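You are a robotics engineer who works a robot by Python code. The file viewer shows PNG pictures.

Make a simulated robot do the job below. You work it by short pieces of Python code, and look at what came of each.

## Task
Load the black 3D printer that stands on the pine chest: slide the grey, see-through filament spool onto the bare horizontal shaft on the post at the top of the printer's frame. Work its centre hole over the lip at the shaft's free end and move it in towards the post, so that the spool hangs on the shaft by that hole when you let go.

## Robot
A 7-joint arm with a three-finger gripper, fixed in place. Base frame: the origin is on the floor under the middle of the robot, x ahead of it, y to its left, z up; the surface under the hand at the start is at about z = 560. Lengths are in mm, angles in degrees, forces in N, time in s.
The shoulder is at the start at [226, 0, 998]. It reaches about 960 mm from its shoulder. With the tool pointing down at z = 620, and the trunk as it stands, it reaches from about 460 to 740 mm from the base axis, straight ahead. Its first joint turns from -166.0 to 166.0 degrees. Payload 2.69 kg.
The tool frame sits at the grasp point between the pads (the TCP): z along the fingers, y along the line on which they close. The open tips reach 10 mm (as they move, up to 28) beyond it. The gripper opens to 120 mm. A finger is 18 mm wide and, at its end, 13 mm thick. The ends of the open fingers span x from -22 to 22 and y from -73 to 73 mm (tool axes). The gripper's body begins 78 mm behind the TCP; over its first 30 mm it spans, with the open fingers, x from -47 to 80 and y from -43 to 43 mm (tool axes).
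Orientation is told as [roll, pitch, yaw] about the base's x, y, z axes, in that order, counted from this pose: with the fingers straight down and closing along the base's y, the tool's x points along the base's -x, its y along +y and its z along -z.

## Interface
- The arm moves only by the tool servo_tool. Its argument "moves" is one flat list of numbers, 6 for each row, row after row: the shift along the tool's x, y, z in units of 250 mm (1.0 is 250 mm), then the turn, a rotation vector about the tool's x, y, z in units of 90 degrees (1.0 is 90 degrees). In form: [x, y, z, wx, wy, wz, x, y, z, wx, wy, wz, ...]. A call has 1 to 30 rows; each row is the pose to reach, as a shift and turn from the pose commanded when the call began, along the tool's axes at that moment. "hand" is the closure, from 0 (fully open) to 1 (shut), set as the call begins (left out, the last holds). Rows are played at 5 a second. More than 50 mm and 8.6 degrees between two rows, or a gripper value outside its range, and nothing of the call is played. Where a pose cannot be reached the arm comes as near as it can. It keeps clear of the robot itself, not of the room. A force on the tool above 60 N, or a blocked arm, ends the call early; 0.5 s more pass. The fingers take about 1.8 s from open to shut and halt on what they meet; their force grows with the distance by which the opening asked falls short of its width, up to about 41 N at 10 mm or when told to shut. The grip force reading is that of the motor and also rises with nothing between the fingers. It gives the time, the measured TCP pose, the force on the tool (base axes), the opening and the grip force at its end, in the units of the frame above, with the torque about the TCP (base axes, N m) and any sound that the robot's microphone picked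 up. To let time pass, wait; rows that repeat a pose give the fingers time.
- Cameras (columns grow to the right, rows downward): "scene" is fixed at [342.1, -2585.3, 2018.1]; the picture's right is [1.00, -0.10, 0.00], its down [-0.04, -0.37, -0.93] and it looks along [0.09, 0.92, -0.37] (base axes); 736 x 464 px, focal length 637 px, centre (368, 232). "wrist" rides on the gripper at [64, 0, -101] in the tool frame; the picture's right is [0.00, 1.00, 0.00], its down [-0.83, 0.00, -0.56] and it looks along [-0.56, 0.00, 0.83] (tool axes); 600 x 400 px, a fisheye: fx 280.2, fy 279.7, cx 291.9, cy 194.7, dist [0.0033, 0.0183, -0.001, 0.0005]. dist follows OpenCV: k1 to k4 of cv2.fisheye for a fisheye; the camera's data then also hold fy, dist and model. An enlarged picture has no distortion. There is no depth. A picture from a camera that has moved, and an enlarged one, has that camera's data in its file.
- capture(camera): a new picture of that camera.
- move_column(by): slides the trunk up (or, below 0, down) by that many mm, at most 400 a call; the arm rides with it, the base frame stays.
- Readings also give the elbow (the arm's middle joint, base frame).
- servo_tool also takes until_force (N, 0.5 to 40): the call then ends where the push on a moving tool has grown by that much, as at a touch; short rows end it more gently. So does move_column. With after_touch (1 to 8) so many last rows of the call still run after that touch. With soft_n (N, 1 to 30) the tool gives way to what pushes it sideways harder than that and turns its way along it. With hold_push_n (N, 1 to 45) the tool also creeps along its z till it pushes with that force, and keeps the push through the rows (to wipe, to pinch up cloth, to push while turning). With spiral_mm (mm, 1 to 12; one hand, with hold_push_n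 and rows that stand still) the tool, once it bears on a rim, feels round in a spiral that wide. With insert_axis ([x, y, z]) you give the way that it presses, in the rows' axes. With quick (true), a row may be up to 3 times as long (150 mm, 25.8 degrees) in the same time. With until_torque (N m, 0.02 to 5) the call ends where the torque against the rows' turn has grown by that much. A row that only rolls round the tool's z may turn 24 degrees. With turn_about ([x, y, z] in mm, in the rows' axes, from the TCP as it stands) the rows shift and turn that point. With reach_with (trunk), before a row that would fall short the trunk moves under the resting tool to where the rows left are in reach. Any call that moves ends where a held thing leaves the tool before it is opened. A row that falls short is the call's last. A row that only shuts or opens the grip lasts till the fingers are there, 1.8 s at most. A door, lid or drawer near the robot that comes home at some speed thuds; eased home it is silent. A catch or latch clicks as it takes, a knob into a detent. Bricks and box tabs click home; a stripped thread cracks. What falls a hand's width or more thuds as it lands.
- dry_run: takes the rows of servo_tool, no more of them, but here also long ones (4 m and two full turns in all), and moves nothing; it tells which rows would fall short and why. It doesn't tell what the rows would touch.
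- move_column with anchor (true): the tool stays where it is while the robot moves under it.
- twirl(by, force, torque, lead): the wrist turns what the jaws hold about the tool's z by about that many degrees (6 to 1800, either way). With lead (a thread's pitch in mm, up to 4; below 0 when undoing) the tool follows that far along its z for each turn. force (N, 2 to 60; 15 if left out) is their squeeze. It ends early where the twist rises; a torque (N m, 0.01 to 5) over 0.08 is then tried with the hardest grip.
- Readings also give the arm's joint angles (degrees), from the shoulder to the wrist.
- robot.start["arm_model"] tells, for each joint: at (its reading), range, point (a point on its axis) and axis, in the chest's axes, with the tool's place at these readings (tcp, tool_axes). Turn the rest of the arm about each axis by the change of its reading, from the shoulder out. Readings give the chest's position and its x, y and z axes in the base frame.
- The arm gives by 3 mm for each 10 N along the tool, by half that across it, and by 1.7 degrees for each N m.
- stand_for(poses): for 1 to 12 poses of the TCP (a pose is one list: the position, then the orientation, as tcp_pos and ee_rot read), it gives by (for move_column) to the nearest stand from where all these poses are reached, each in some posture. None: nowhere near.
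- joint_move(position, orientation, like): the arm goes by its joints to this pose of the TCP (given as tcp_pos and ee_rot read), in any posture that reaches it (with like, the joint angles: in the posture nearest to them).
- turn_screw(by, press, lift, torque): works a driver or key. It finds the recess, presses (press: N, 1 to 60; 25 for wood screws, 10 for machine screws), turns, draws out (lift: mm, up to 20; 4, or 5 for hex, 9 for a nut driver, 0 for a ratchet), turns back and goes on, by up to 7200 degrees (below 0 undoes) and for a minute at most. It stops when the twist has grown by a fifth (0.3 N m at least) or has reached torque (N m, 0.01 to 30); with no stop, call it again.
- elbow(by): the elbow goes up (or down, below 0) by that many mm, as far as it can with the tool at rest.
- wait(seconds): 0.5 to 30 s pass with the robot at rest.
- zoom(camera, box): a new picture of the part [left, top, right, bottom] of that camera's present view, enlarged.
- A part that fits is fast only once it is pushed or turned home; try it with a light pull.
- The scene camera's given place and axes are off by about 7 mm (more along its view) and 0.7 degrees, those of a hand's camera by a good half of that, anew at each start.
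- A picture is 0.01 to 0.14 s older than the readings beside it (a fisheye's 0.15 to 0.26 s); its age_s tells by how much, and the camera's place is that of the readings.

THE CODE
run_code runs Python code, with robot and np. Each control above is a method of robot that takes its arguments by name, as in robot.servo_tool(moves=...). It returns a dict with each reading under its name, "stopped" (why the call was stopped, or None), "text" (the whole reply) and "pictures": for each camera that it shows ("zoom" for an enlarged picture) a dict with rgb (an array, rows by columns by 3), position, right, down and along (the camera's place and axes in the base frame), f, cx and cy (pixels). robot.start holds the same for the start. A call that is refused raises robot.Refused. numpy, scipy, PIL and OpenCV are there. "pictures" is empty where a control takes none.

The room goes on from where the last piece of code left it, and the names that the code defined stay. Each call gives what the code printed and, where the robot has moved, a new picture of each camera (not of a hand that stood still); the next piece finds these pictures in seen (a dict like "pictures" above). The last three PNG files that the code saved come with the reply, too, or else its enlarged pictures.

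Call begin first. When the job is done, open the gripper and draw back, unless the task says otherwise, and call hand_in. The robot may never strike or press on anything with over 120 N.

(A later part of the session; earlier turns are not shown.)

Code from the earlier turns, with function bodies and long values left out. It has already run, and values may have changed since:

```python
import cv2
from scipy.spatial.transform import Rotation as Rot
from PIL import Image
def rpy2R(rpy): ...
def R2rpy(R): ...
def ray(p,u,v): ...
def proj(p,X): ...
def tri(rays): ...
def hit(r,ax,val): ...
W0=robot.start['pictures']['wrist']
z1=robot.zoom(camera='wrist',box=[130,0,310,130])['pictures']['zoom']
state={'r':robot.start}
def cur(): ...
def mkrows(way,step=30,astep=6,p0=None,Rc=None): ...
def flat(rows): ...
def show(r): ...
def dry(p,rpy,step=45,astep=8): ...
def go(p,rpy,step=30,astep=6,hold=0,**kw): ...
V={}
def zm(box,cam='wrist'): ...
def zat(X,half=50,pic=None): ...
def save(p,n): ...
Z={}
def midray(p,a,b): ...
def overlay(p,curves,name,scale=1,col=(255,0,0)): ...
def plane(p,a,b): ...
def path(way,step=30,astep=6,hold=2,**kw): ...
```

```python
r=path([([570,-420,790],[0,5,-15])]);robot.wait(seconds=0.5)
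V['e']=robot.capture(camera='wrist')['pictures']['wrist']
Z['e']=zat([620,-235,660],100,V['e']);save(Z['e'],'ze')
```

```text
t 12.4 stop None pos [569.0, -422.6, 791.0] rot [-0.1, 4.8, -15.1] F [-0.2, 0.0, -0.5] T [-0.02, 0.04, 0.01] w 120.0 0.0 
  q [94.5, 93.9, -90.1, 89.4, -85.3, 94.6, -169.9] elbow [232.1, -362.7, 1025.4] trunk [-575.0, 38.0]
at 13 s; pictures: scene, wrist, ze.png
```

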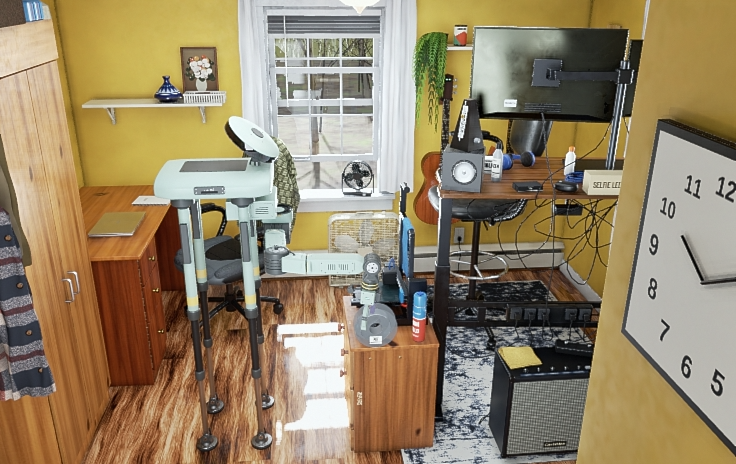

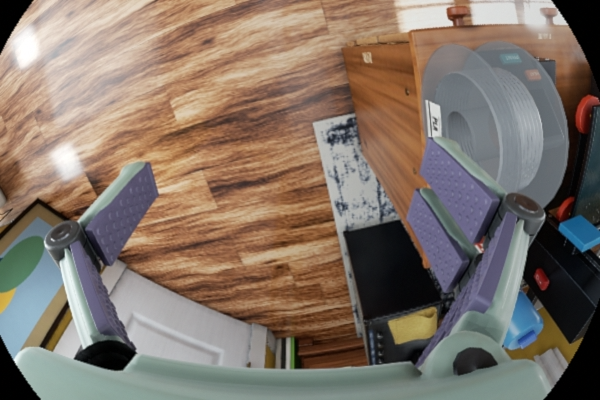

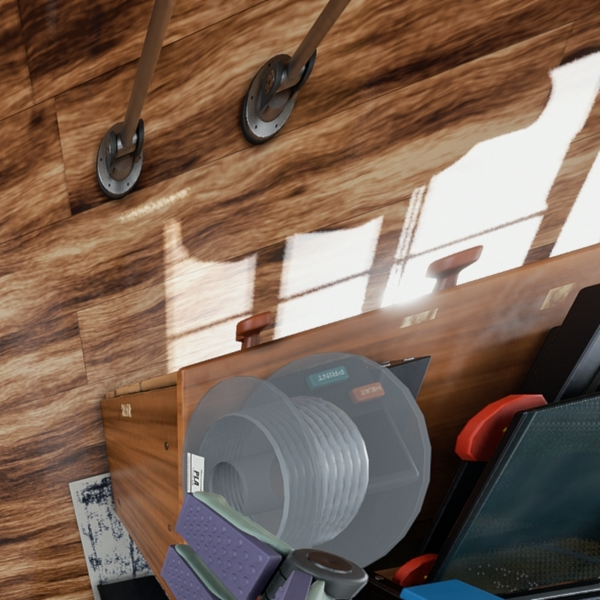

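```python
from scipy.optimize import least_squares
def circ(c,a,R,n=360):
    a=a/np.linalg.norm(a);e1=np.cross(a,[0,0,1.]);e1/=np.linalg.norm(e1);e2=np.cross(a,e1)
    t=np.linspace(0,2*np.pi,n,endpoint=False)
    return c+R*(np.outer(np.cos(t),e1)+np.outer(np.sin(t),e2))
def pdist(p,C,uv):
    q=proj(p,C);a=q;b=np.roll(q,-1,0);out=[]
    for x in np.array(uv,float):
        t=np.clip(((x-a)*(b-a)).sum(1)/np.maximum(((b-a)**2).sum(1),1e-9),0,1)
        out.append(np.linalg.norm(a+(b-a)*t[:,None]-x,axis=1).min())
    return np.array(out)
obs=[(z1,-1,[(150,185),(122,215),(115,260),(125,340),(150,415),(215,487)]),
(z1,1,[(243,186),(220,205),(285,487),(310,470),(303,300),(275,215)]),
(Z['d'],-1,[(274,208),(273,547),(263,390)]),(Z['d'],1,[(385,209),(370,548),(398,340)]),
(Z['e'],1,[(330,352),(400,378),(425,420),(431,460),(420,510),(385,560)]),
(Z['e'],-1,[(235,377),(200,400),(186,440)])]
def f(x):
    c=x[:3];a=np.array([-np.sin(x[3]),np.cos(x[3]),0])
    return np.concatenate([pdist(p,circ(c+s*a*x[5]/2,a,x[4]),uv) for p,s,uv in obs])
s=least_squares(f,[620,-235,660,0,100,62],x_scale=[1,1,1,.01,1,1]);print(s.x,np.degrees(s.x[3]),s.fun)
x=s.x;a=np.array([-np.sin(x[3]),np.cos(x[3]),0]);SP=x.copy()
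cs=[circ(x[:3]+k*a*x[5]/2,a,x[4],90) for k in (-1,1)]+[circ(x[:3]+k*a*x[5]/2,a,26.5,40) for k in (-1,1)]
overlay(z1,cs,'o1');overlay(Z['d'],cs,'o2')
Z['e2']=zm([410,40,570,200]);overlay(Z['e2'],cs,'o3')
print('PRINT',tri([ray(z1,370,238),ray(Z['d'],472,264),ray(Z['e'],328,376)]))
print('panel corner',tri([ray(z1,315,400),ray(Z['d'],405,443)]))
print('chest corner',tri([ray(z1,217,168),ray(Z['d'],285,191),ray(Z['e'],180,370)]))
```

```text
[ 621.872 -237.413  663.064    0.004   91.768   55.098] 0.21410478316011483 [2.34  0.128 0.427 2.146 2.583 2.701 1.656 0.907 1.786 0.072 1.206 2.75
 0.438 1.265 2.652 1.403 1.685 1.245 2.349 0.155 0.447 0.492 0.184 4.6
 1.805 0.231 1.12 ]
PRINT (array([ 556.613, -146.449,  606.649]), [np.float64(1.6279752480509502), np.float64(1.3095811974452838), np.float64(0.3199395931551082)])
panel corner (array([ 654.119, -188.338,  662.373]), [np.float64(1.3203472546287145), np.float64(1.3203472546286397)])
chest corner (array([ 514.998, -262.193,  562.195]), [np.float64(2.3966155493637644), np.float64(0.914721237345695), np.float64(1.493762111378377)])
at 13 s; pictures: o1.png, o2.png, o3.png
```

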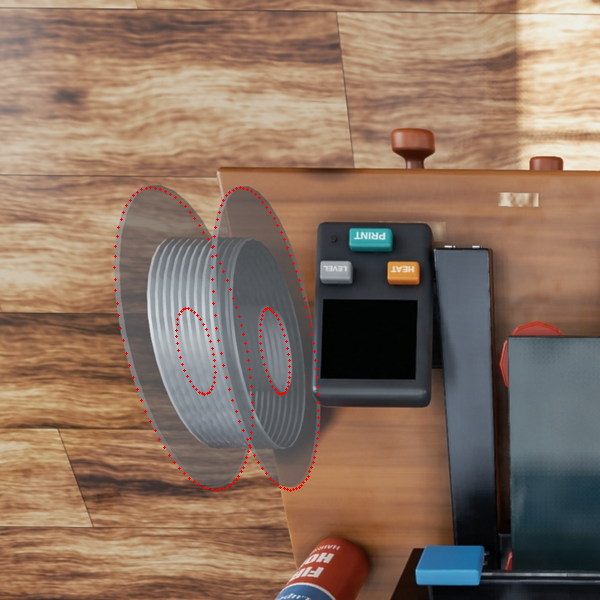

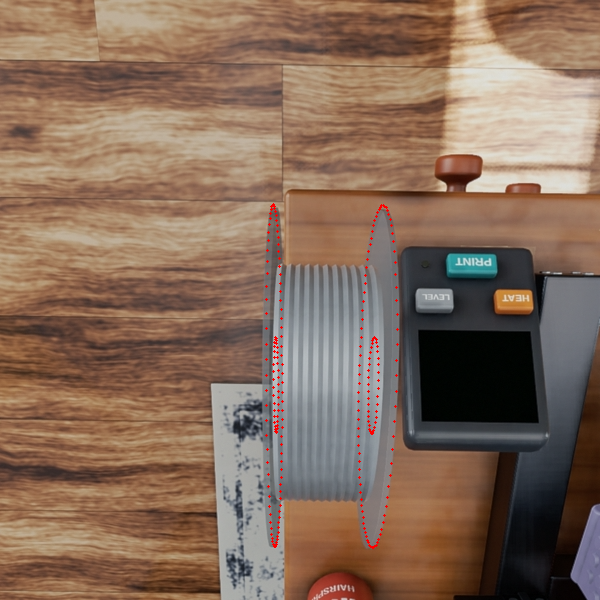

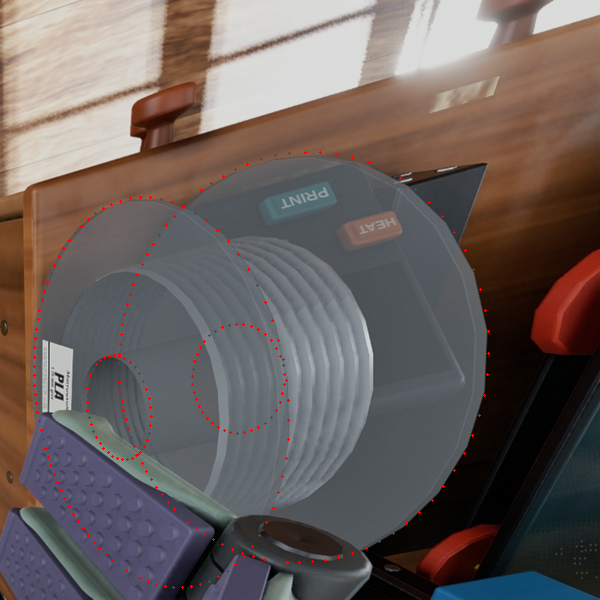

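```python
save(zm([405,60,485,140]),'s1')
save(zm([352,305,402,352],'scene'),'s2')
Image.fromarray(Z['d']['rgb'][180:580,230:430]).resize((600,1200),Image.BICUBIC).save('s3.png')
print({a:b for a,b in Z['d'].items() if a!='rgb'})
```

```text
{'position': array([ 552.3, -248.6, 1012.9]), 'right': array([-0.01,  1.  ,  0.  ]), 'down': array([0.916, 0.009, 0.4  ]), 'along': array([ 0.4  ,  0.004, -0.916]), 'f': 611.4, 'cx': 305.7, 'cy': 519.3, 'age_s': 0.226}
at 13 s; pictures: s1.png, s2.png, s3.png
```

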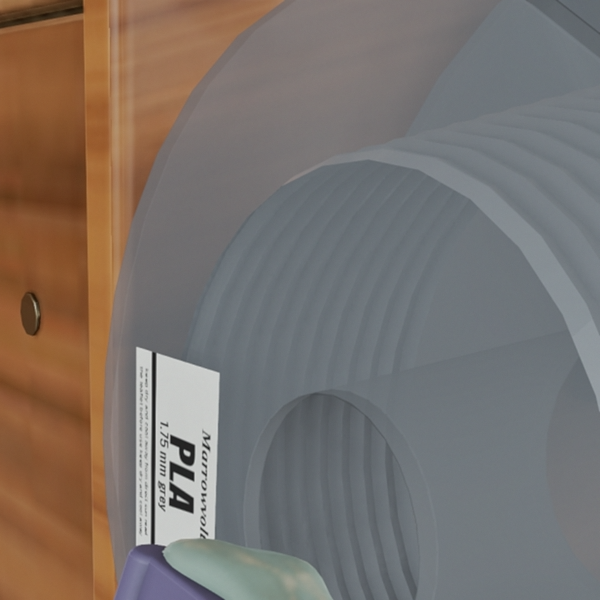

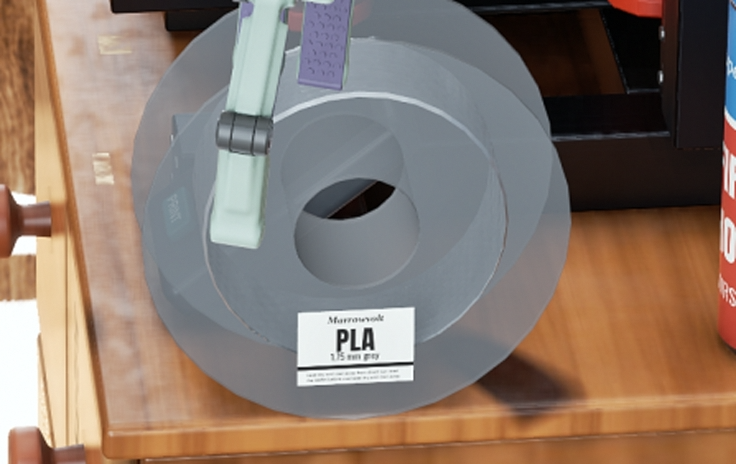

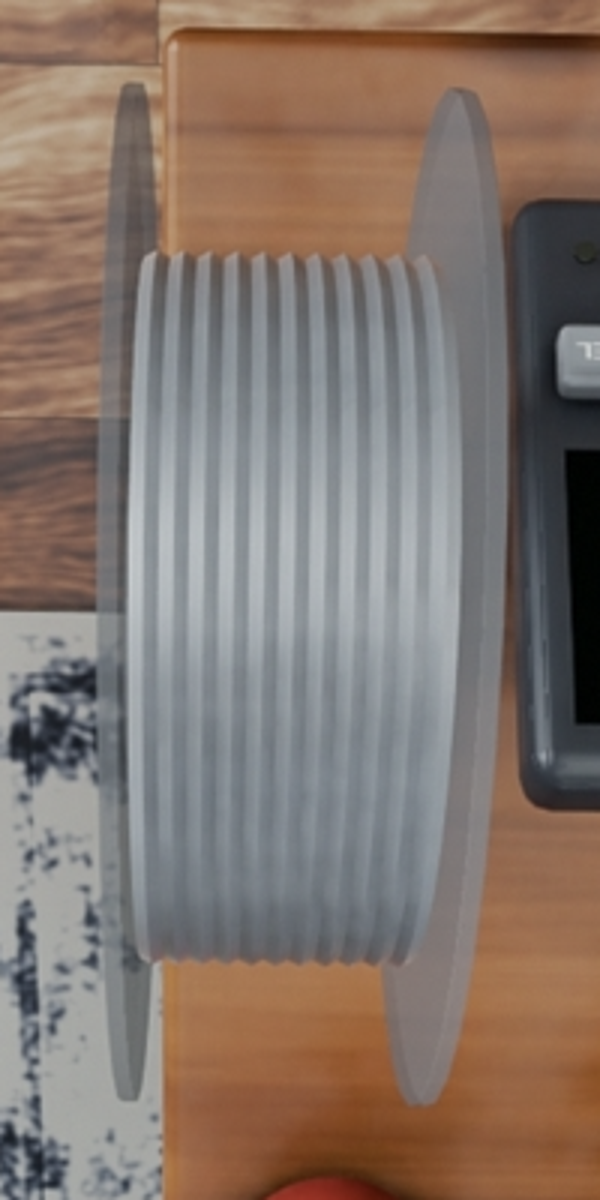

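```python
C=np.array([622,-237.7,660.])
for pit in (-20,-30,-40):
    R=rpy2R([0,pit,0]);d=63*R[:,2]
    way=[(np.array([570,-400,860]),rpy2R([0,0,-10])),(C-d-110*R[:,2],R),(C-d,R),(C-d+[0,0,150],R),(np.array([620,-150,1000])-d,R),(np.array([650,20,1147])-d,R),(np.array([798,30,1147])-d,R),(np.array([798,140,1147])-d,R),(np.array([798,140,1130])-d,R),(np.array([798,140,1130])-d-90*R[:,2],R)]
    rows=mkrows(way,80,20)
    print(pit,len(rows),robot.dry_run(moves=flat(rows))['text'])
```

```text
-20 21 would fall short: row 20, 21 (row 20: joint 2, 6 at its end (1 is at the shoulder); short by 11.0 mm and 0.0 degrees; no clear posture reaches the last pose from here; it does with the tool turned by [14.0, 0.0, 5.0] degrees about the base axes; with reach_with the robot looks for a place from which the rows are in reach)
-30 21 would fall short: row 21 (row 21: joint 2, 6 at its end (1 is at the shoulder); short by 10.0 mm and 0.0 degrees; another posture of the arm reaches the last pose; with reach_with the robot looks for a place from which the rows are in reach)
-40 21 would fall short: row 4, 5, 6, 7 (row 4: the arm would meet the robot's body; short by 52.0 mm and 12.0 degrees; another posture of the arm reaches the last pose; with reach_with the robot looks for a place from which the rows are in reach)
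at 13 s; pictures: scene, wrist
```

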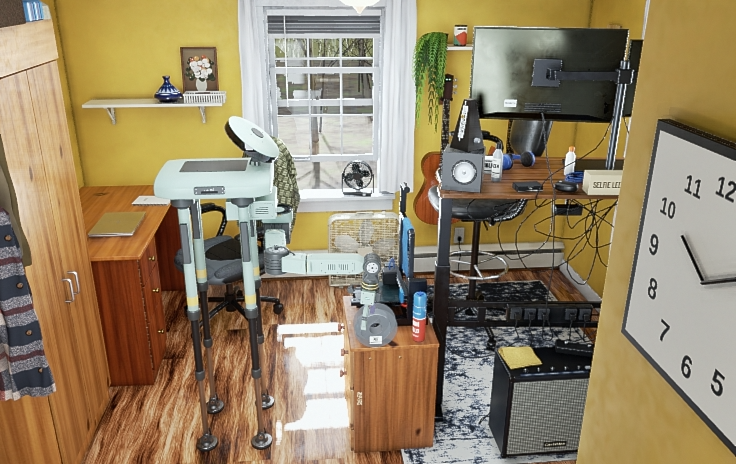

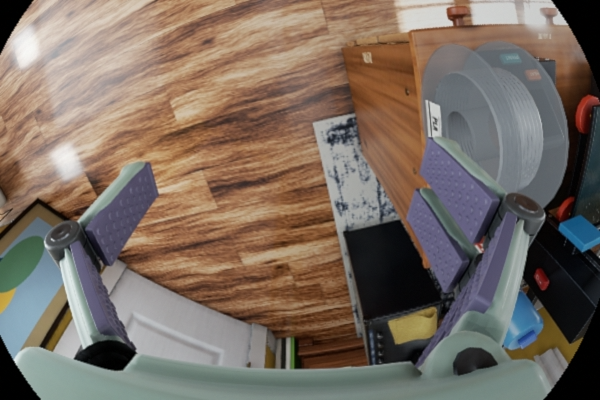

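```python
PIT=-22
R=rpy2R([0,PIT,0]);print(C-173*R[:,2])
r=path([([570,-400,860],[0,0,-10]),(C-180*R[:,2],[0,PIT,0])]);robot.wait(seconds=0.5)
V['f']=robot.capture(camera='wrist')['pictures']['wrist']
Z['f']=zat(C,115,V['f']);save(Z['f'],'zf')
cs=[circ(SP[:3]+k*a*SP[5]/2,a,SP[4],90) for k in (-1,1)] if False else [circ(SP[:3]+k*np.array([0,28.,0]),np.array([0,1.,0]),SP[4],90) for k in (-1,1)]
overlay(Z['f'],cs,'of')
```

```text
[ 557.193 -237.7    820.403]
t 15.3 stop None pos [557.5, -235.0, 829.4] rot [0.2, -22.0, -0.2] F [1.0, -0.6, -0.6] T [0.01, 0.01, 0.0] w 120.0 0.0 
  q [111.0, 88.6, -80.6, 134.8, -93.3, 77.6, -155.5] elbow [127.3, -348.7, 995.0] trunk [-575.0, 38.0]
at 16 s; pictures: scene, wrist, zf.png, of.png
```

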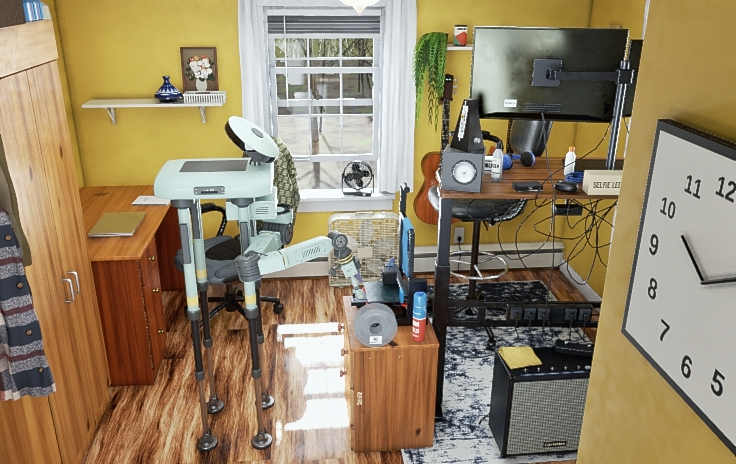

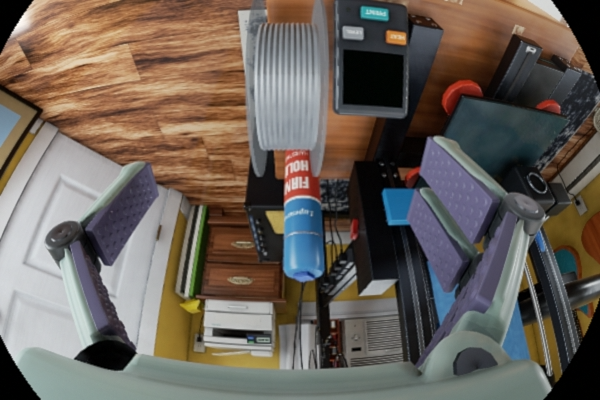

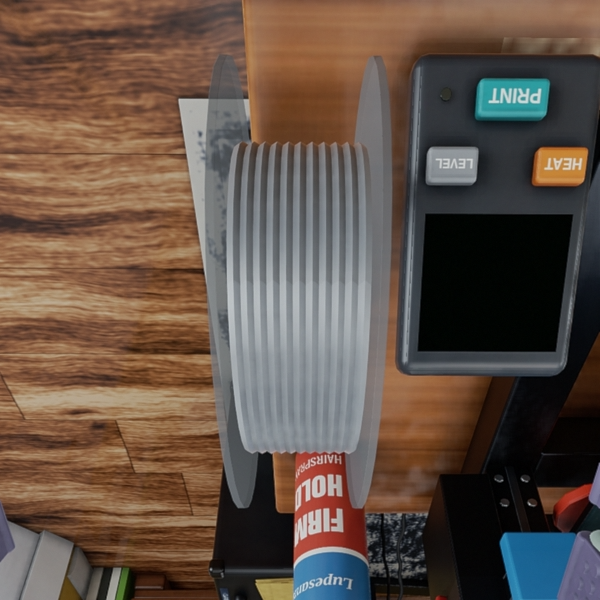

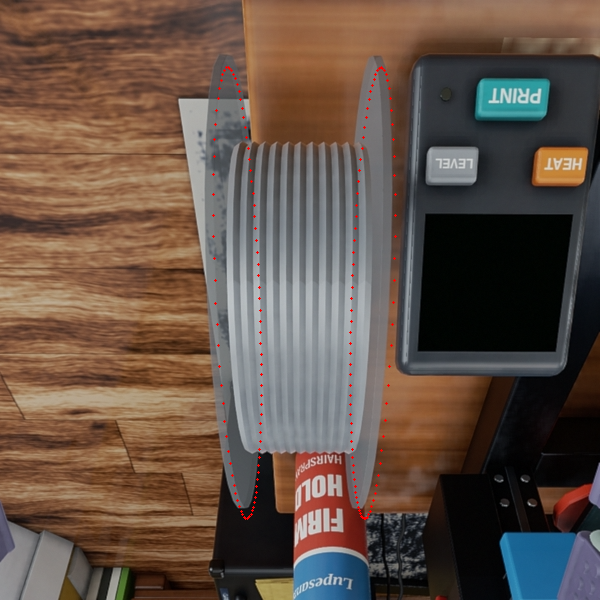

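```python
obs=[(z1,-1,[(150,185),(122,215),(115,260),(125,340),(150,415),(215,487)]),
(z1,1,[(243,186),(220,205),(285,487),(310,470),(303,300),(275,215)]),
(Z['d'],-1,[(274,208),(273,547),(265,390)]),(Z['d'],1,[(383.5,209),(370,548),(396,340)]),
(Z['e'],1,[(330,352),(400,378),(425,420),(431,460),(420,510),(385,560)]),
(Z['e'],-1,[(235,377),(200,400),(186,440)]),
(Z['f'],-1,[(224,55),(243,508),(209,200)]),(Z['f'],1,[(376,56),(360,508),(387,200)])]
s=least_squares(f,[620,-237,655,0,92,56],x_scale=[1,1,1,.01,1,1]);print(s.x,np.degrees(s.x[3]),s.fun)
r=robot.servo_tool(moves=[0]*6,hand=1.0);state['r']=r;show(r);robot.wait(seconds=0.5)
G1=zm([212,120,372,280]);save(G1,'g1')
r=robot.servo_tool(moves=[0]*6,hand=0.5);state['r']=r;show(r);robot.wait(seconds=0.5)
G2=zm([150,100,430,380]);save(G2,'g2')
save(zm([325,235,405,315],'scene'),'g3')
```

```text
[ 621.623 -237.473  661.175    0.014   93.317   54.595] 0.8110098505098486 [0.506 1.8   1.096 1.807 1.676 3.954 1.724 2.45  1.857 1.917 1.862 2.004
 0.263 2.43  0.762 1.909 1.835 0.864 4.976 0.029 0.76  0.984 1.056 5.209
 3.903 2.156 2.719 5.036 0.775 2.412 1.389 1.001 2.213]
t 17.6 stop None pos [557.5, -235.5, 829.6] rot [0.4, -22.0, -0.1] F [0.2, -0.4, 0.4] T [0.0, 0.0, 0.01] w 0.0 15.5 
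  q [111.1, 88.5, -80.5, 134.6, -93.1, 77.6, -155.7] elbow [128.2, -349.1, 998.3] trunk [-575.0, 38.0]
t 19.3 stop None pos [557.5, -235.5, 829.6] rot [0.4, -22.0, -0.1] F [0.9, 0.4, -0.4] T [0.0, 0.0, 0.02] w 60.6 0.1 
  q [111.1, 88.5, -80.5, 134.6, -93.1, 77.6, -155.7] elbow [128.2, -349.1, 998.3] trunk [-575.0, 38.0]
at 20 s; pictures: scene, wrist, g1.png, g2.png, g3.png
```

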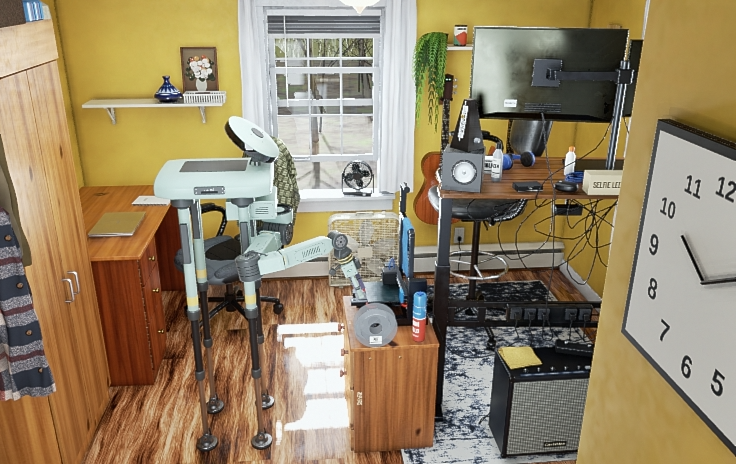

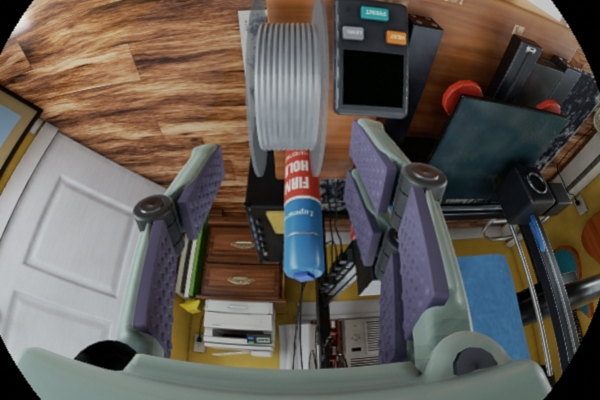

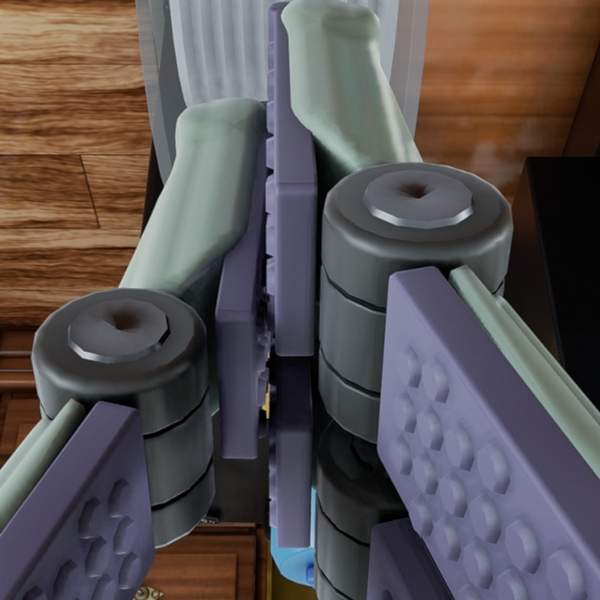

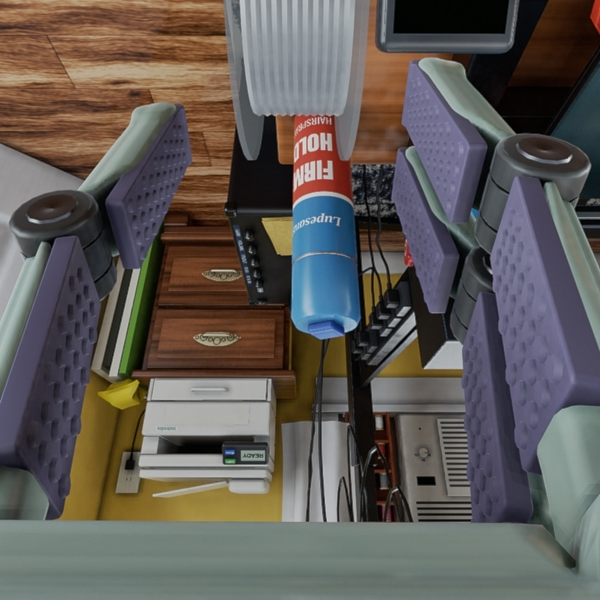

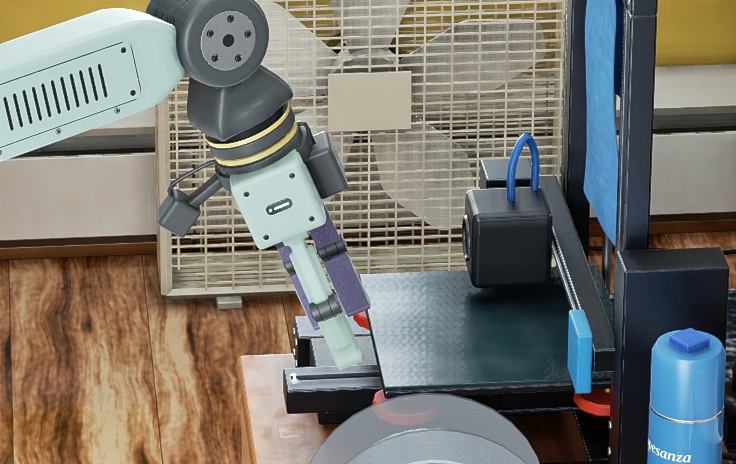

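```python
p0,Rc=cur()
for uv in [(268,30),(268,200),(268,350),(268,520)]:
    o,d=ray(G1,*uv);o=Rc.T@(o-p0);d=Rc.T@d
    print(uv,hit((o,d),0,22),hit((o,d),0,9))
V['0']=W0
sift=cv2.SIFT_create(4000,contrastThreshold=0.02)
mask=np.full((800,1200),255,np.uint8)
cv2.fillPoly(mask,[2*np.array([(0,340),(40,335),(38,225),(120,155),(165,155),(165,200),(115,270),(145,350),(410,355),(440,310),(400,225),(420,130),(450,130),(510,185),(552,200),(535,340),(600,340),(600,400),(0,400)])],0)
KP={}
for k,p in V.items():
    g=cv2.resize(cv2.cvtColor(p['rgb'],cv2.COLOR_RGB2GRAY),None,fx=2,fy=2,interpolation=cv2.INTER_CUBIC)
    kp,de=sift.detectAndCompute(g,mask)
    uv=(np.array([q.pt for q in kp])+0.5)/2-0.5
    KP[k]=(uv,de)
def camrays(p,uv):
    xd=(uv[:,0]-p['cx'])/p['f'];yd=(uv[:,1]-p['cy'])/p['fy'];td=np.hypot(xd,yd);k=p['dist'];t=td.copy()
    for _ in range(20): t=td/(1+k[0]*t**2+k[1]*t**4+k[2]*t**6+k[3]*t**8)
    s=np.sin(t)/np.maximum(td,1e-9);return np.c_[xd*s,yd*s,np.cos(t)]
def RC(p): return np.c_[p['right'],p['down'],p['along']]
M=[];bf=cv2.BFMatcher();ks=list(V)
for i in range(len(ks)):
  for j in range(i+1,len(ks)):
    A,B=ks[i],ks[j]
    m=[x for x,y in bf.knnMatch(KP[A][1],KP[B][1],k=2) if x.distance<0.7*y.distance]
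    if len(m)<5: continue
    ra=camrays(V[A],KP[A][0][[x.queryIdx for x in m]]);rb=camrays(V[B],KP[B][0][[x.trainIdx for x in m]])
    t=V[B]['position']-V[A]['position'];t=t/np.linalg.norm(t)
    da=ra@RC(V[A]).T;db=rb@RC(V[B]).T;n=np.cross(t,da);n/=np.linalg.norm(n,axis=1)[:,None]
    e=(n*db).sum(1);ok=np.abs(e)<0.025
    print(A,B,len(m),ok.sum(),np.round(np.median(e[ok])*1000,1) if ok.sum() else 0)
    if ok.sum()>=8: M.append((A,B,ra[ok],rb[ok]))
```

```text
(268, 30) [22.    -4.849 17.457] [ 9.    -6.126 54.032]
(268, 200) [ 22.     -3.571 -26.012] [ 9.    -4.459 -2.678]
(268, 350) [ 22.     -2.937 -47.571] [  9.     -3.632 -30.805]
(268, 520) [ 22.     -2.474 -63.324] [  9.     -3.028 -51.357]
a b 404 380 -1.7
a c 57 38 -0.7
a d 45 32 8.7
a e 53 42 10.6
a f 76 61 5.2
a 0 106 93 1.3
b c 33 19 -0.9
b d 54 46 5.4
b e 58 45 7.4
b f 101 90 2.3
b 0 210 188 2.1
c d 17 1 3.7
c e 13 0 0
c f 25 10 6.0
c 0 25 5 -0.1
d e 417 390 0.1
d f 263 248 0.1
d 0 301 287 2.8
e f 257 241 3.9
e 0 144 127 3.3
f 0 219 202 0.1
at 20 s; pictures: none, as the robot has not moved
```

```python
def corr(p,x):
    q=dict(p);Rm=RC(p);q['position']=p['position']+Rm@x[:3]
    Rn=Rm@Rot.from_rotvec(np.radians(x[3:6])).as_matrix()
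    q['right'],q['down'],q['along']=Rn.T;return q
pG,RG=cur()
fing=[((183,105),9,-1),((191,158),-9,-1),((411,62),22,1),((402,120),4,1),((398,149),-4,1),((392,195),-22,1)]
def res(x,parts=False):
    out=[]
    Q={k:corr(V[k],x[:6]+np.r_[x[9+6*i:15+6*i]]) for i,k in enumerate(ks)}
    for A,B,ra,rb in M:
        t=Q[B]['position']-Q[A]['position'];t=t/np.linalg.norm(t)
        da=ra@RC(Q[A]).T;db=rb@RC(Q[B]).T;n=np.cross(t,da);n2=np.cross(t,db)
        e=(n*db).sum(1)/np.sqrt((n**2).sum(1)+(n2**2).sum(1))
        e=e*280/0.4
        out.append(np.sign(e)*np.sqrt(np.log1p(e**2))*min(1,np.sqrt(60/len(e))))
    g=corr(G2,x[:6])
    fr=[]
    for uv,xx,sg in fing:
        X=pG+RG@np.array([xx*x[8],sg*x[7],x[6]]);fr.append((proj(g,X)[0]-uv)/3)
    fr=np.concatenate(fr)
    pri=np.r_[x[:3]/3,x[3:6]/0.4,(x[7]-30.3)/1.5,(x[8]-1)/0.05]
    pv=(x[9:].reshape(-1,6)/np.array([.4,.4,.4,.08,.08,.08])).ravel()
    if parts: return np.concatenate(out),fr
    return np.concatenate(out+[fr,pri,pv])
x0=np.r_[np.zeros(6),22,30.3,1,np.zeros(6*len(ks))]
s=least_squares(res,x0);print(s.x[:9]);print(s.x[9:].reshape(-1,6))
e,fr=res(s.x,True);print(np.std(e),fr*3);e,fr=res(x0,True);print(np.std(e),fr*3)
CAL=s.x[:6].copy();PV={k:s.x[9+6*i:15+6*i].copy() for i,k in enumerate(ks)}
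```

```text
[ 3.965  1.461  7.074  0.066  0.042 -0.344 20.705 30.218  0.961]
[[ 0.182  0.224  0.008 -0.034 -0.039 -0.05 ]
 [ 0.006 -0.041  0.09   0.046 -0.023  0.044]
 [-0.152 -0.005 -0.089 -0.01   0.062  0.003]
 [-0.151 -0.01   0.03   0.052 -0.055 -0.013]
 [-0.003 -0.162  0.068  0.049  0.04   0.015]
 [ 0.221  0.118  0.099 -0.047  0.062  0.012]
 [-0.132 -0.067 -0.059 -0.055 -0.056 -0.025]]
0.34848382659282545 [ 0.32  -0.978  0.425  1.048 -0.483 -1.044  0.235  2.129  0.935 -2.498
  0.228  1.042]
0.5784122295044032 [20.72   5.832 19.584  6.282  7.536  5.684  8.154  7.106  8.808  1.831
  7.994  4.14 ]
at 20 s; pictures: none, as the robot has not moved
```

```python
ZC={k:corr(Z[k],CAL+PV[k[0]]) for k in Z};z1c=corr(z1,CAL+PV['0'])
L=[midray(ZC['a'],(91,231),(90,378)),midray(ZC['b'],(114,365),(112,506)),midray(ZC['c'],(120,257),(118,392))]
lip,e=tri([l[0] for l in L]);print('lip',lip,np.array(e),np.array([np.linalg.norm(lip-l[0][0])*np.sin(l[1]) for l in L]))
L=[midray(ZC['a'],(470,252),(470,361)),midray(ZC['b'],(474,389),(472,493)),midray(ZC['c'],(468,276),(467,375))]
root,e=tri([l[0] for l in L]);print('root',root,np.array(e),np.array([np.linalg.norm(root-l[0][0])*np.sin(l[1]) for l in L]))
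print('post corner',tri([ray(ZC['a'],514,308),ray(ZC['b'],509,418),ray(ZC['c'],496,357)]))
print('chest corner',tri([ray(z1c,217,168),ray(ZC['d'],285,191),ray(ZC['e'],180,370)]))
print('panel corner',tri([ray(z1c,315,400),ray(ZC['d'],405,443),ray(ZC['f'],398,366)]))
print('desk corner',tri([ray(ZC['a2'],82,543),ray(ZC['c2'],199,481)]))
obs=[(z1c,-1,[(150,185),(122,215),(115,260),(125,340),(150,415),(215,487)]),
(z1c,1,[(243,186),(220,205),(285,487),(310,470),(303,300),(275,215)]),
(ZC['d'],-1,[(274,208),(273,547),(265,390)]),(ZC['d'],1,[(383.5,209),(370,548),(396,340)]),
(ZC['e'],1,[(330,352),(400,378),(425,420),(431,460),(420,510),(385,560)]),
(ZC['e'],-1,[(235,377),(200,400),(186,440)]),
(ZC['f'],-1,[(224,55),(243,508),(209,200)]),(ZC['f'],1,[(376,56),(360,508),(387,200)])]
s=least_squares(f,[620,-235,652,0,92,56],x_scale=[1,1,1,.01,1,1]);print(s.x,np.degrees(s.x[3]),s.fun)
SP=s.x.copy();a=np.array([-np.sin(SP[3]),np.cos(SP[3]),0])
cs=[circ(SP[:3]+k*a*SP[5]/2,a,SP[4],90) for k in (-1,1)]+[circ(SP[:3]+k*a*SP[5]/2,a,26.5,40) for k in (-1,1)]
overlay(ZC['f'],cs,'o1');overlay(ZC['e2'],cs,'o2');overlay(z1c,cs,'o3')
```

```text
lip [ 799.813   89.492 1148.375] [0.44  0.464 0.291] [15.969 16.008 15.999]
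root [ 799.9    172.404 1148.133] [0.602 0.471 0.239] [11.871 11.853 11.748]
post corner (array([ 785.882,  176.105, 1152.098]), [np.float64(0.4441920657743798), np.float64(0.43003582306353855), np.float64(0.38023462504587197)])
chest corner (array([ 519.513, -260.406,  558.334]), [np.float64(0.710910809517865), np.float64(0.5179357220289151), np.float64(0.8835912194710297)])
panel corner (array([ 658.575, -185.536,  655.086]), [np.float64(1.0509669694057344), np.float64(0.6036338452629777), np.float64(0.9262086882262894)])
desk corner (array([ 907.349, -112.32 , 1180.026]), [np.float64(1.3224190119252712), np.float64(1.3224190119250494)])
[ 626.484 -234.368  657.487    0.013   91.921   54.712] 0.7379200402191962 [0.451 0.202 0.897 0.005 0.133 0.346 1.72  0.017 0.999 0.673 3.086 0.456
 0.924 0.187 0.281 0.14  0.426 1.094 1.522 0.65  0.192 0.801 1.148 3.272
 0.876 0.78  0.742 1.792 0.723 0.17  0.109 1.695 0.035]
at 20 s; pictures: o1.png, o2.png, o3.png
```

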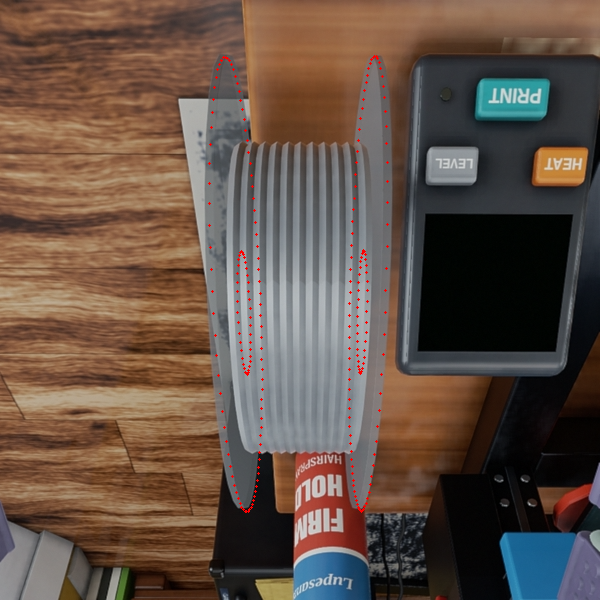

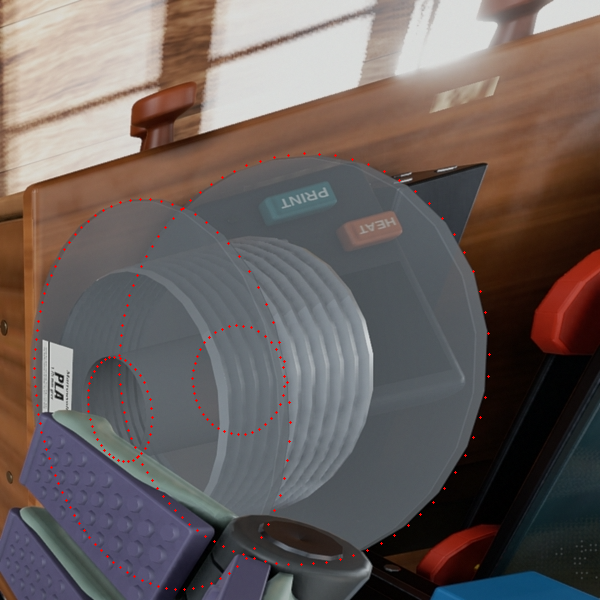

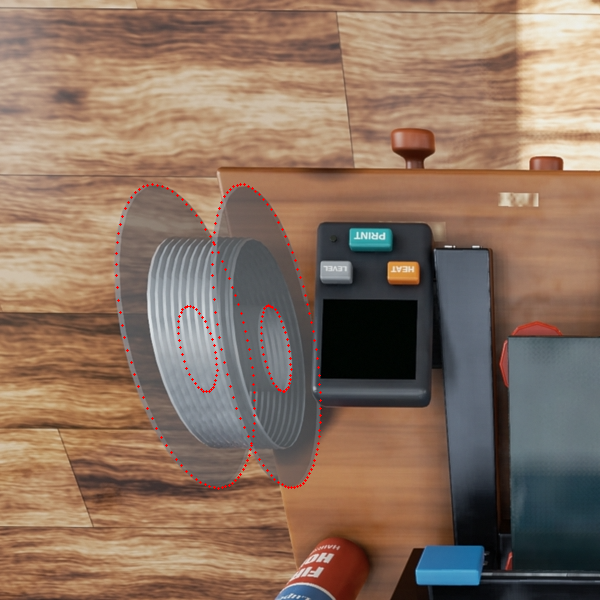

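```python
C=SP[:3].copy();ORI=[0,PIT,0.6];R=rpy2R(ORI)
r=go(C-135*R[:,2],ORI,step=15,hand=0.2,hold=3)
r=go(C-135*R[:,2],ORI,hold=1)
print(C-135*R[:,2])
r=go(C-60*R[:,2],ORI,step=10,until_force=4,hold=1)
print(C-60*R[:,2])
save(zm([335,270,425,355],'scene'),'s1')
```

```text
t 21.3 stop None pos [575.1, -236.6, 780.0] rot [-0.1, -22.0, 0.5] F [0.6, -0.3, 0.4] T [0.01, 0.0, 0.03] w 96.5 0.0 
  q [108.6, 85.7, -88.4, 132.8, -101.2, 74.1, -155.4] elbow [144.2, -351.7, 974.9] trunk [-575.0, 38.0]
t 21.8 stop None pos [575.6, -236.0, 783.1] rot [-0.1, -22.0, 0.5] F [0.0, -0.4, 0.4] T [0.0, 0.0, 0.03] w 96.5 0.0 
  q [108.3, 86.0, -88.0, 132.9, -100.8, 74.4, -155.0] elbow [145.6, -353.3, 972.0] trunk [-575.0, 38.0]
[ 575.915 -234.898  782.657]
t 25.6 stop None pos [604.9, -234.3, 713.6] rot [-0.3, -21.8, 0.9] F [-0.6, 0.7, -0.8] T [0.01, 0.02, 0.03] w 96.5 0.1 
  q [103.9, 80.8, -97.1, 127.9, -111.0, 70.2, -154.6] elbow [176.3, -353.5, 939.4] trunk [-575.0, 38.0]
[ 604.009 -234.604  713.118]
at 26 s; pictures: scene, wrist, s1.png
```

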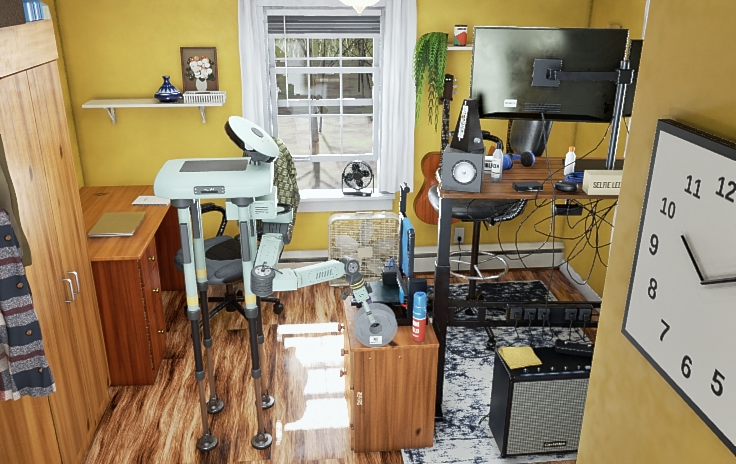

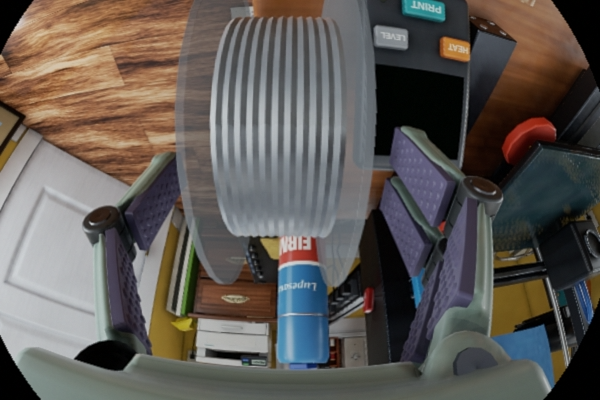

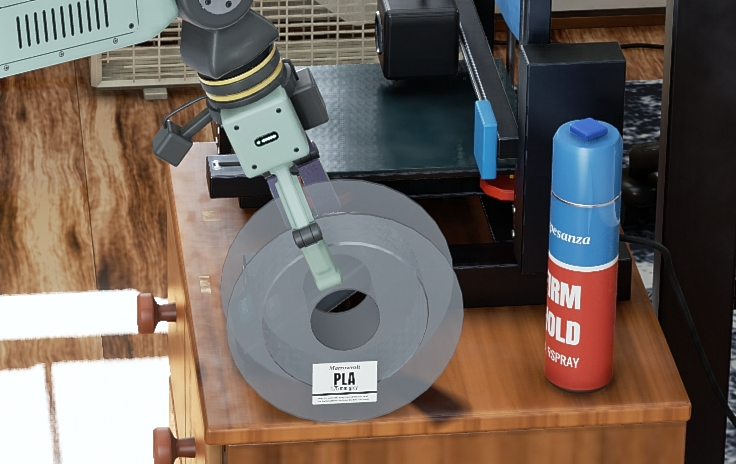

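```python
r=robot.servo_tool(moves=[0]*6,hand=0.42);state['r']=r;show(r);robot.wait(seconds=0.5)
def wcap(): return corr(robot.capture(camera='wrist')['pictures']['wrist'],CAL)
w=wcap()
cs=[circ(SP[:3]+k*a*28.8,a,91,180) for k in (-1,1)]
p0,Rc=cur()
tips=np.array([p0+Rc@np.array([xx,sg*r['gripper_width']/2,19.5]) for _,xx,sg in fing])
overlay(w,cs+[tips],'o1',2)
```

```text
t 26.4 stop None pos [604.9, -234.4, 713.7] rot [-0.2, -21.8, 1.0] F [0.1, -0.3, -0.8] T [-0.02, 0.02, 0.0] w 69.0 0.0 
  q [103.9, 80.8, -97.1, 127.9, -110.9, 70.2, -154.7] elbow [176.3, -353.5, 939.4] trunk [-575.0, 38.0]
at 27 s; pictures: scene, wrist, o1.png
```

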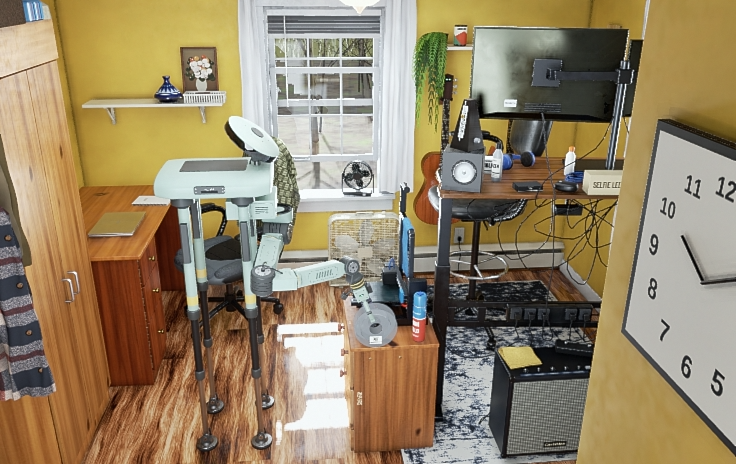

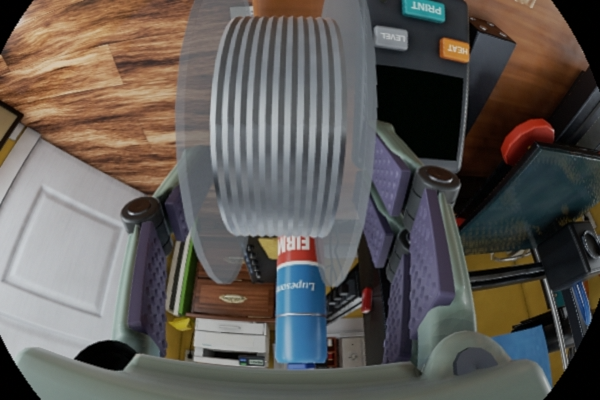

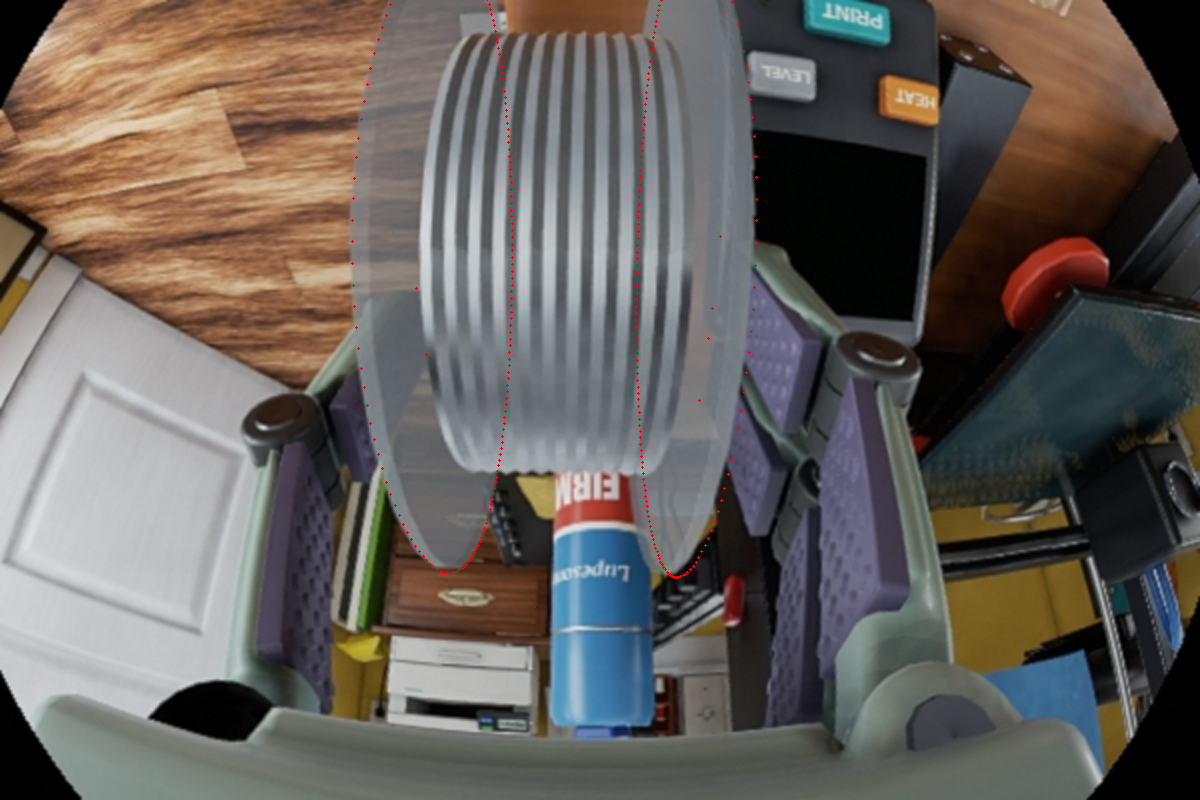

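```python
r=robot.servo_tool(moves=[0]*6,hand=0.54);state['r']=r;show(r)
r=robot.servo_tool(moves=[0]*18,hand=1.0);state['r']=r;show(r)
pg,Rg=cur()
r=go(pg+[0,0,15],r['ee_rot'],step=5,hold=3)
r=robot.wait(seconds=1);state['r']=r;show(r)
save(zm([335,270,425,355],'scene'),'s1')
```

```text
t 27.4 stop None pos [605.0, -235.2, 714.9] rot [-0.3, -22.0, 1.0] F [0.5, -2.9, 1.8] T [-0.13, 0.01, -0.04] w 58.1 11.6 
  q [103.9, 80.8, -97.1, 128.0, -111.0, 70.2, -154.6] elbow [176.3, -353.5, 939.4] trunk [-575.0, 38.0]
t 28.6 stop None pos [604.9, -234.7, 715.0] rot [-0.4, -22.3, 0.8] F [-0.5, -2.3, 2.4] T [0.02, -0.02, -0.04] w 58.3 40.2 
  q [104.0, 80.8, -97.1, 128.2, -111.3, 70.1, -154.3] elbow [174.4, -354.8, 936.7] trunk [-575.0, 38.0]
t 29.9 stop None pos [605.8, -233.3, 727.8] rot [-0.3, -21.9, 0.9] F [0.3, 0.2, -7.6] T [0.02, 0.17, 0.02] w 58.3 40.0 
  q [103.7, 82.1, -95.3, 128.3, -108.9, 71.1, -154.4] elbow [176.8, -354.0, 945.9] trunk [-575.0, 38.0]
t 30.9 stop None pos [605.9, -233.4, 727.7] rot [-0.3, -21.9, 0.9] F [0.0, -1.0, -8.5] T [0.01, 0.11, 0.0] w 58.3 40.0 
  q [103.7, 82.1, -95.3, 128.3, -109.0, 71.0, -154.4] elbow [176.8, -354.0, 945.9] trunk [-575.0, 38.0]
at 31 s; pictures: scene, wrist, s1.png
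```

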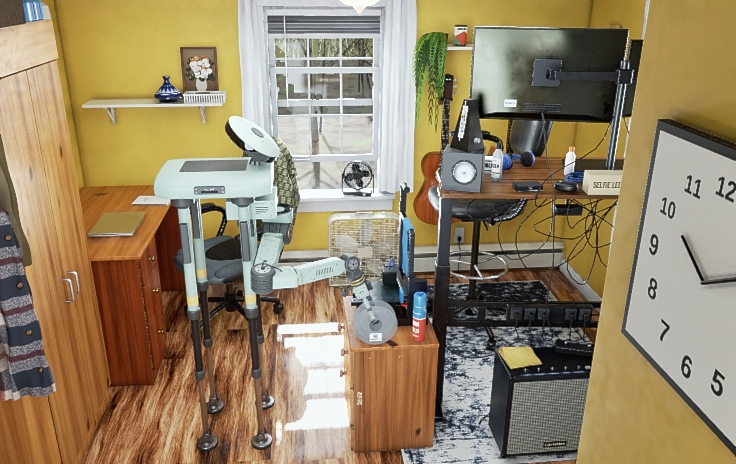

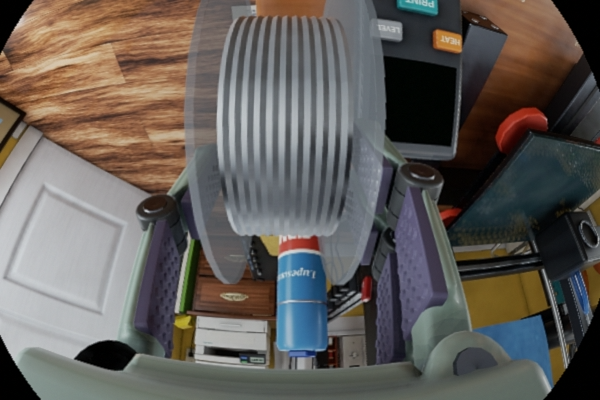

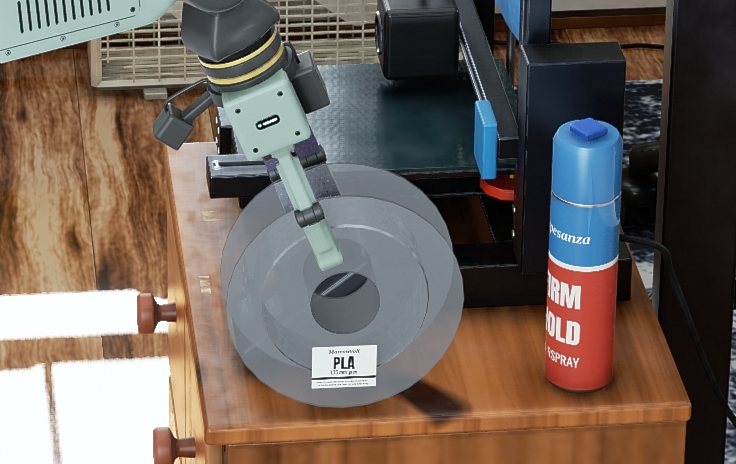

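```python
r=path([([600,-234,900],[0,-22,0.5])],step=18,hold=2)
r=robot.wait(seconds=1);state['r']=r;show(r)
V['h']=robot.capture(camera='wrist')['pictures']['wrist']
Z['h']=zm([135,0,435,300]);save(Z['h'],'zh');ph,Rh=cur()
Z['h2']=zm([185,-60+60,385,100]);save(Z['h2'],'zh2')
```

```text
t 33.4 stop None pos [599.3, -234.4, 901.0] rot [0.3, -21.9, 0.1] F [-0.1, -0.6, -7.8] T [-0.03, 0.15, 0.0] w 58.3 39.6 
  q [102.6, 95.2, -71.0, 125.7, -83.4, 82.1, -155.0] elbow [178.6, -355.8, 1034.0] trunk [-575.0, 38.0]
t 34.4 stop None pos [599.2, -234.5, 900.7] rot [0.4, -22.1, 0.2] F [-0.2, 0.7, -6.9] T [0.03, 0.17, 0.02] w 58.3 39.5 
  q [102.6, 95.1, -71.0, 125.7, -83.5, 82.1, -155.0] elbow [179.9, -355.5, 1036.1] trunk [-568.0, 45.0]
at 34 s; pictures: scene, wrist, zh.png, zh2.png
```

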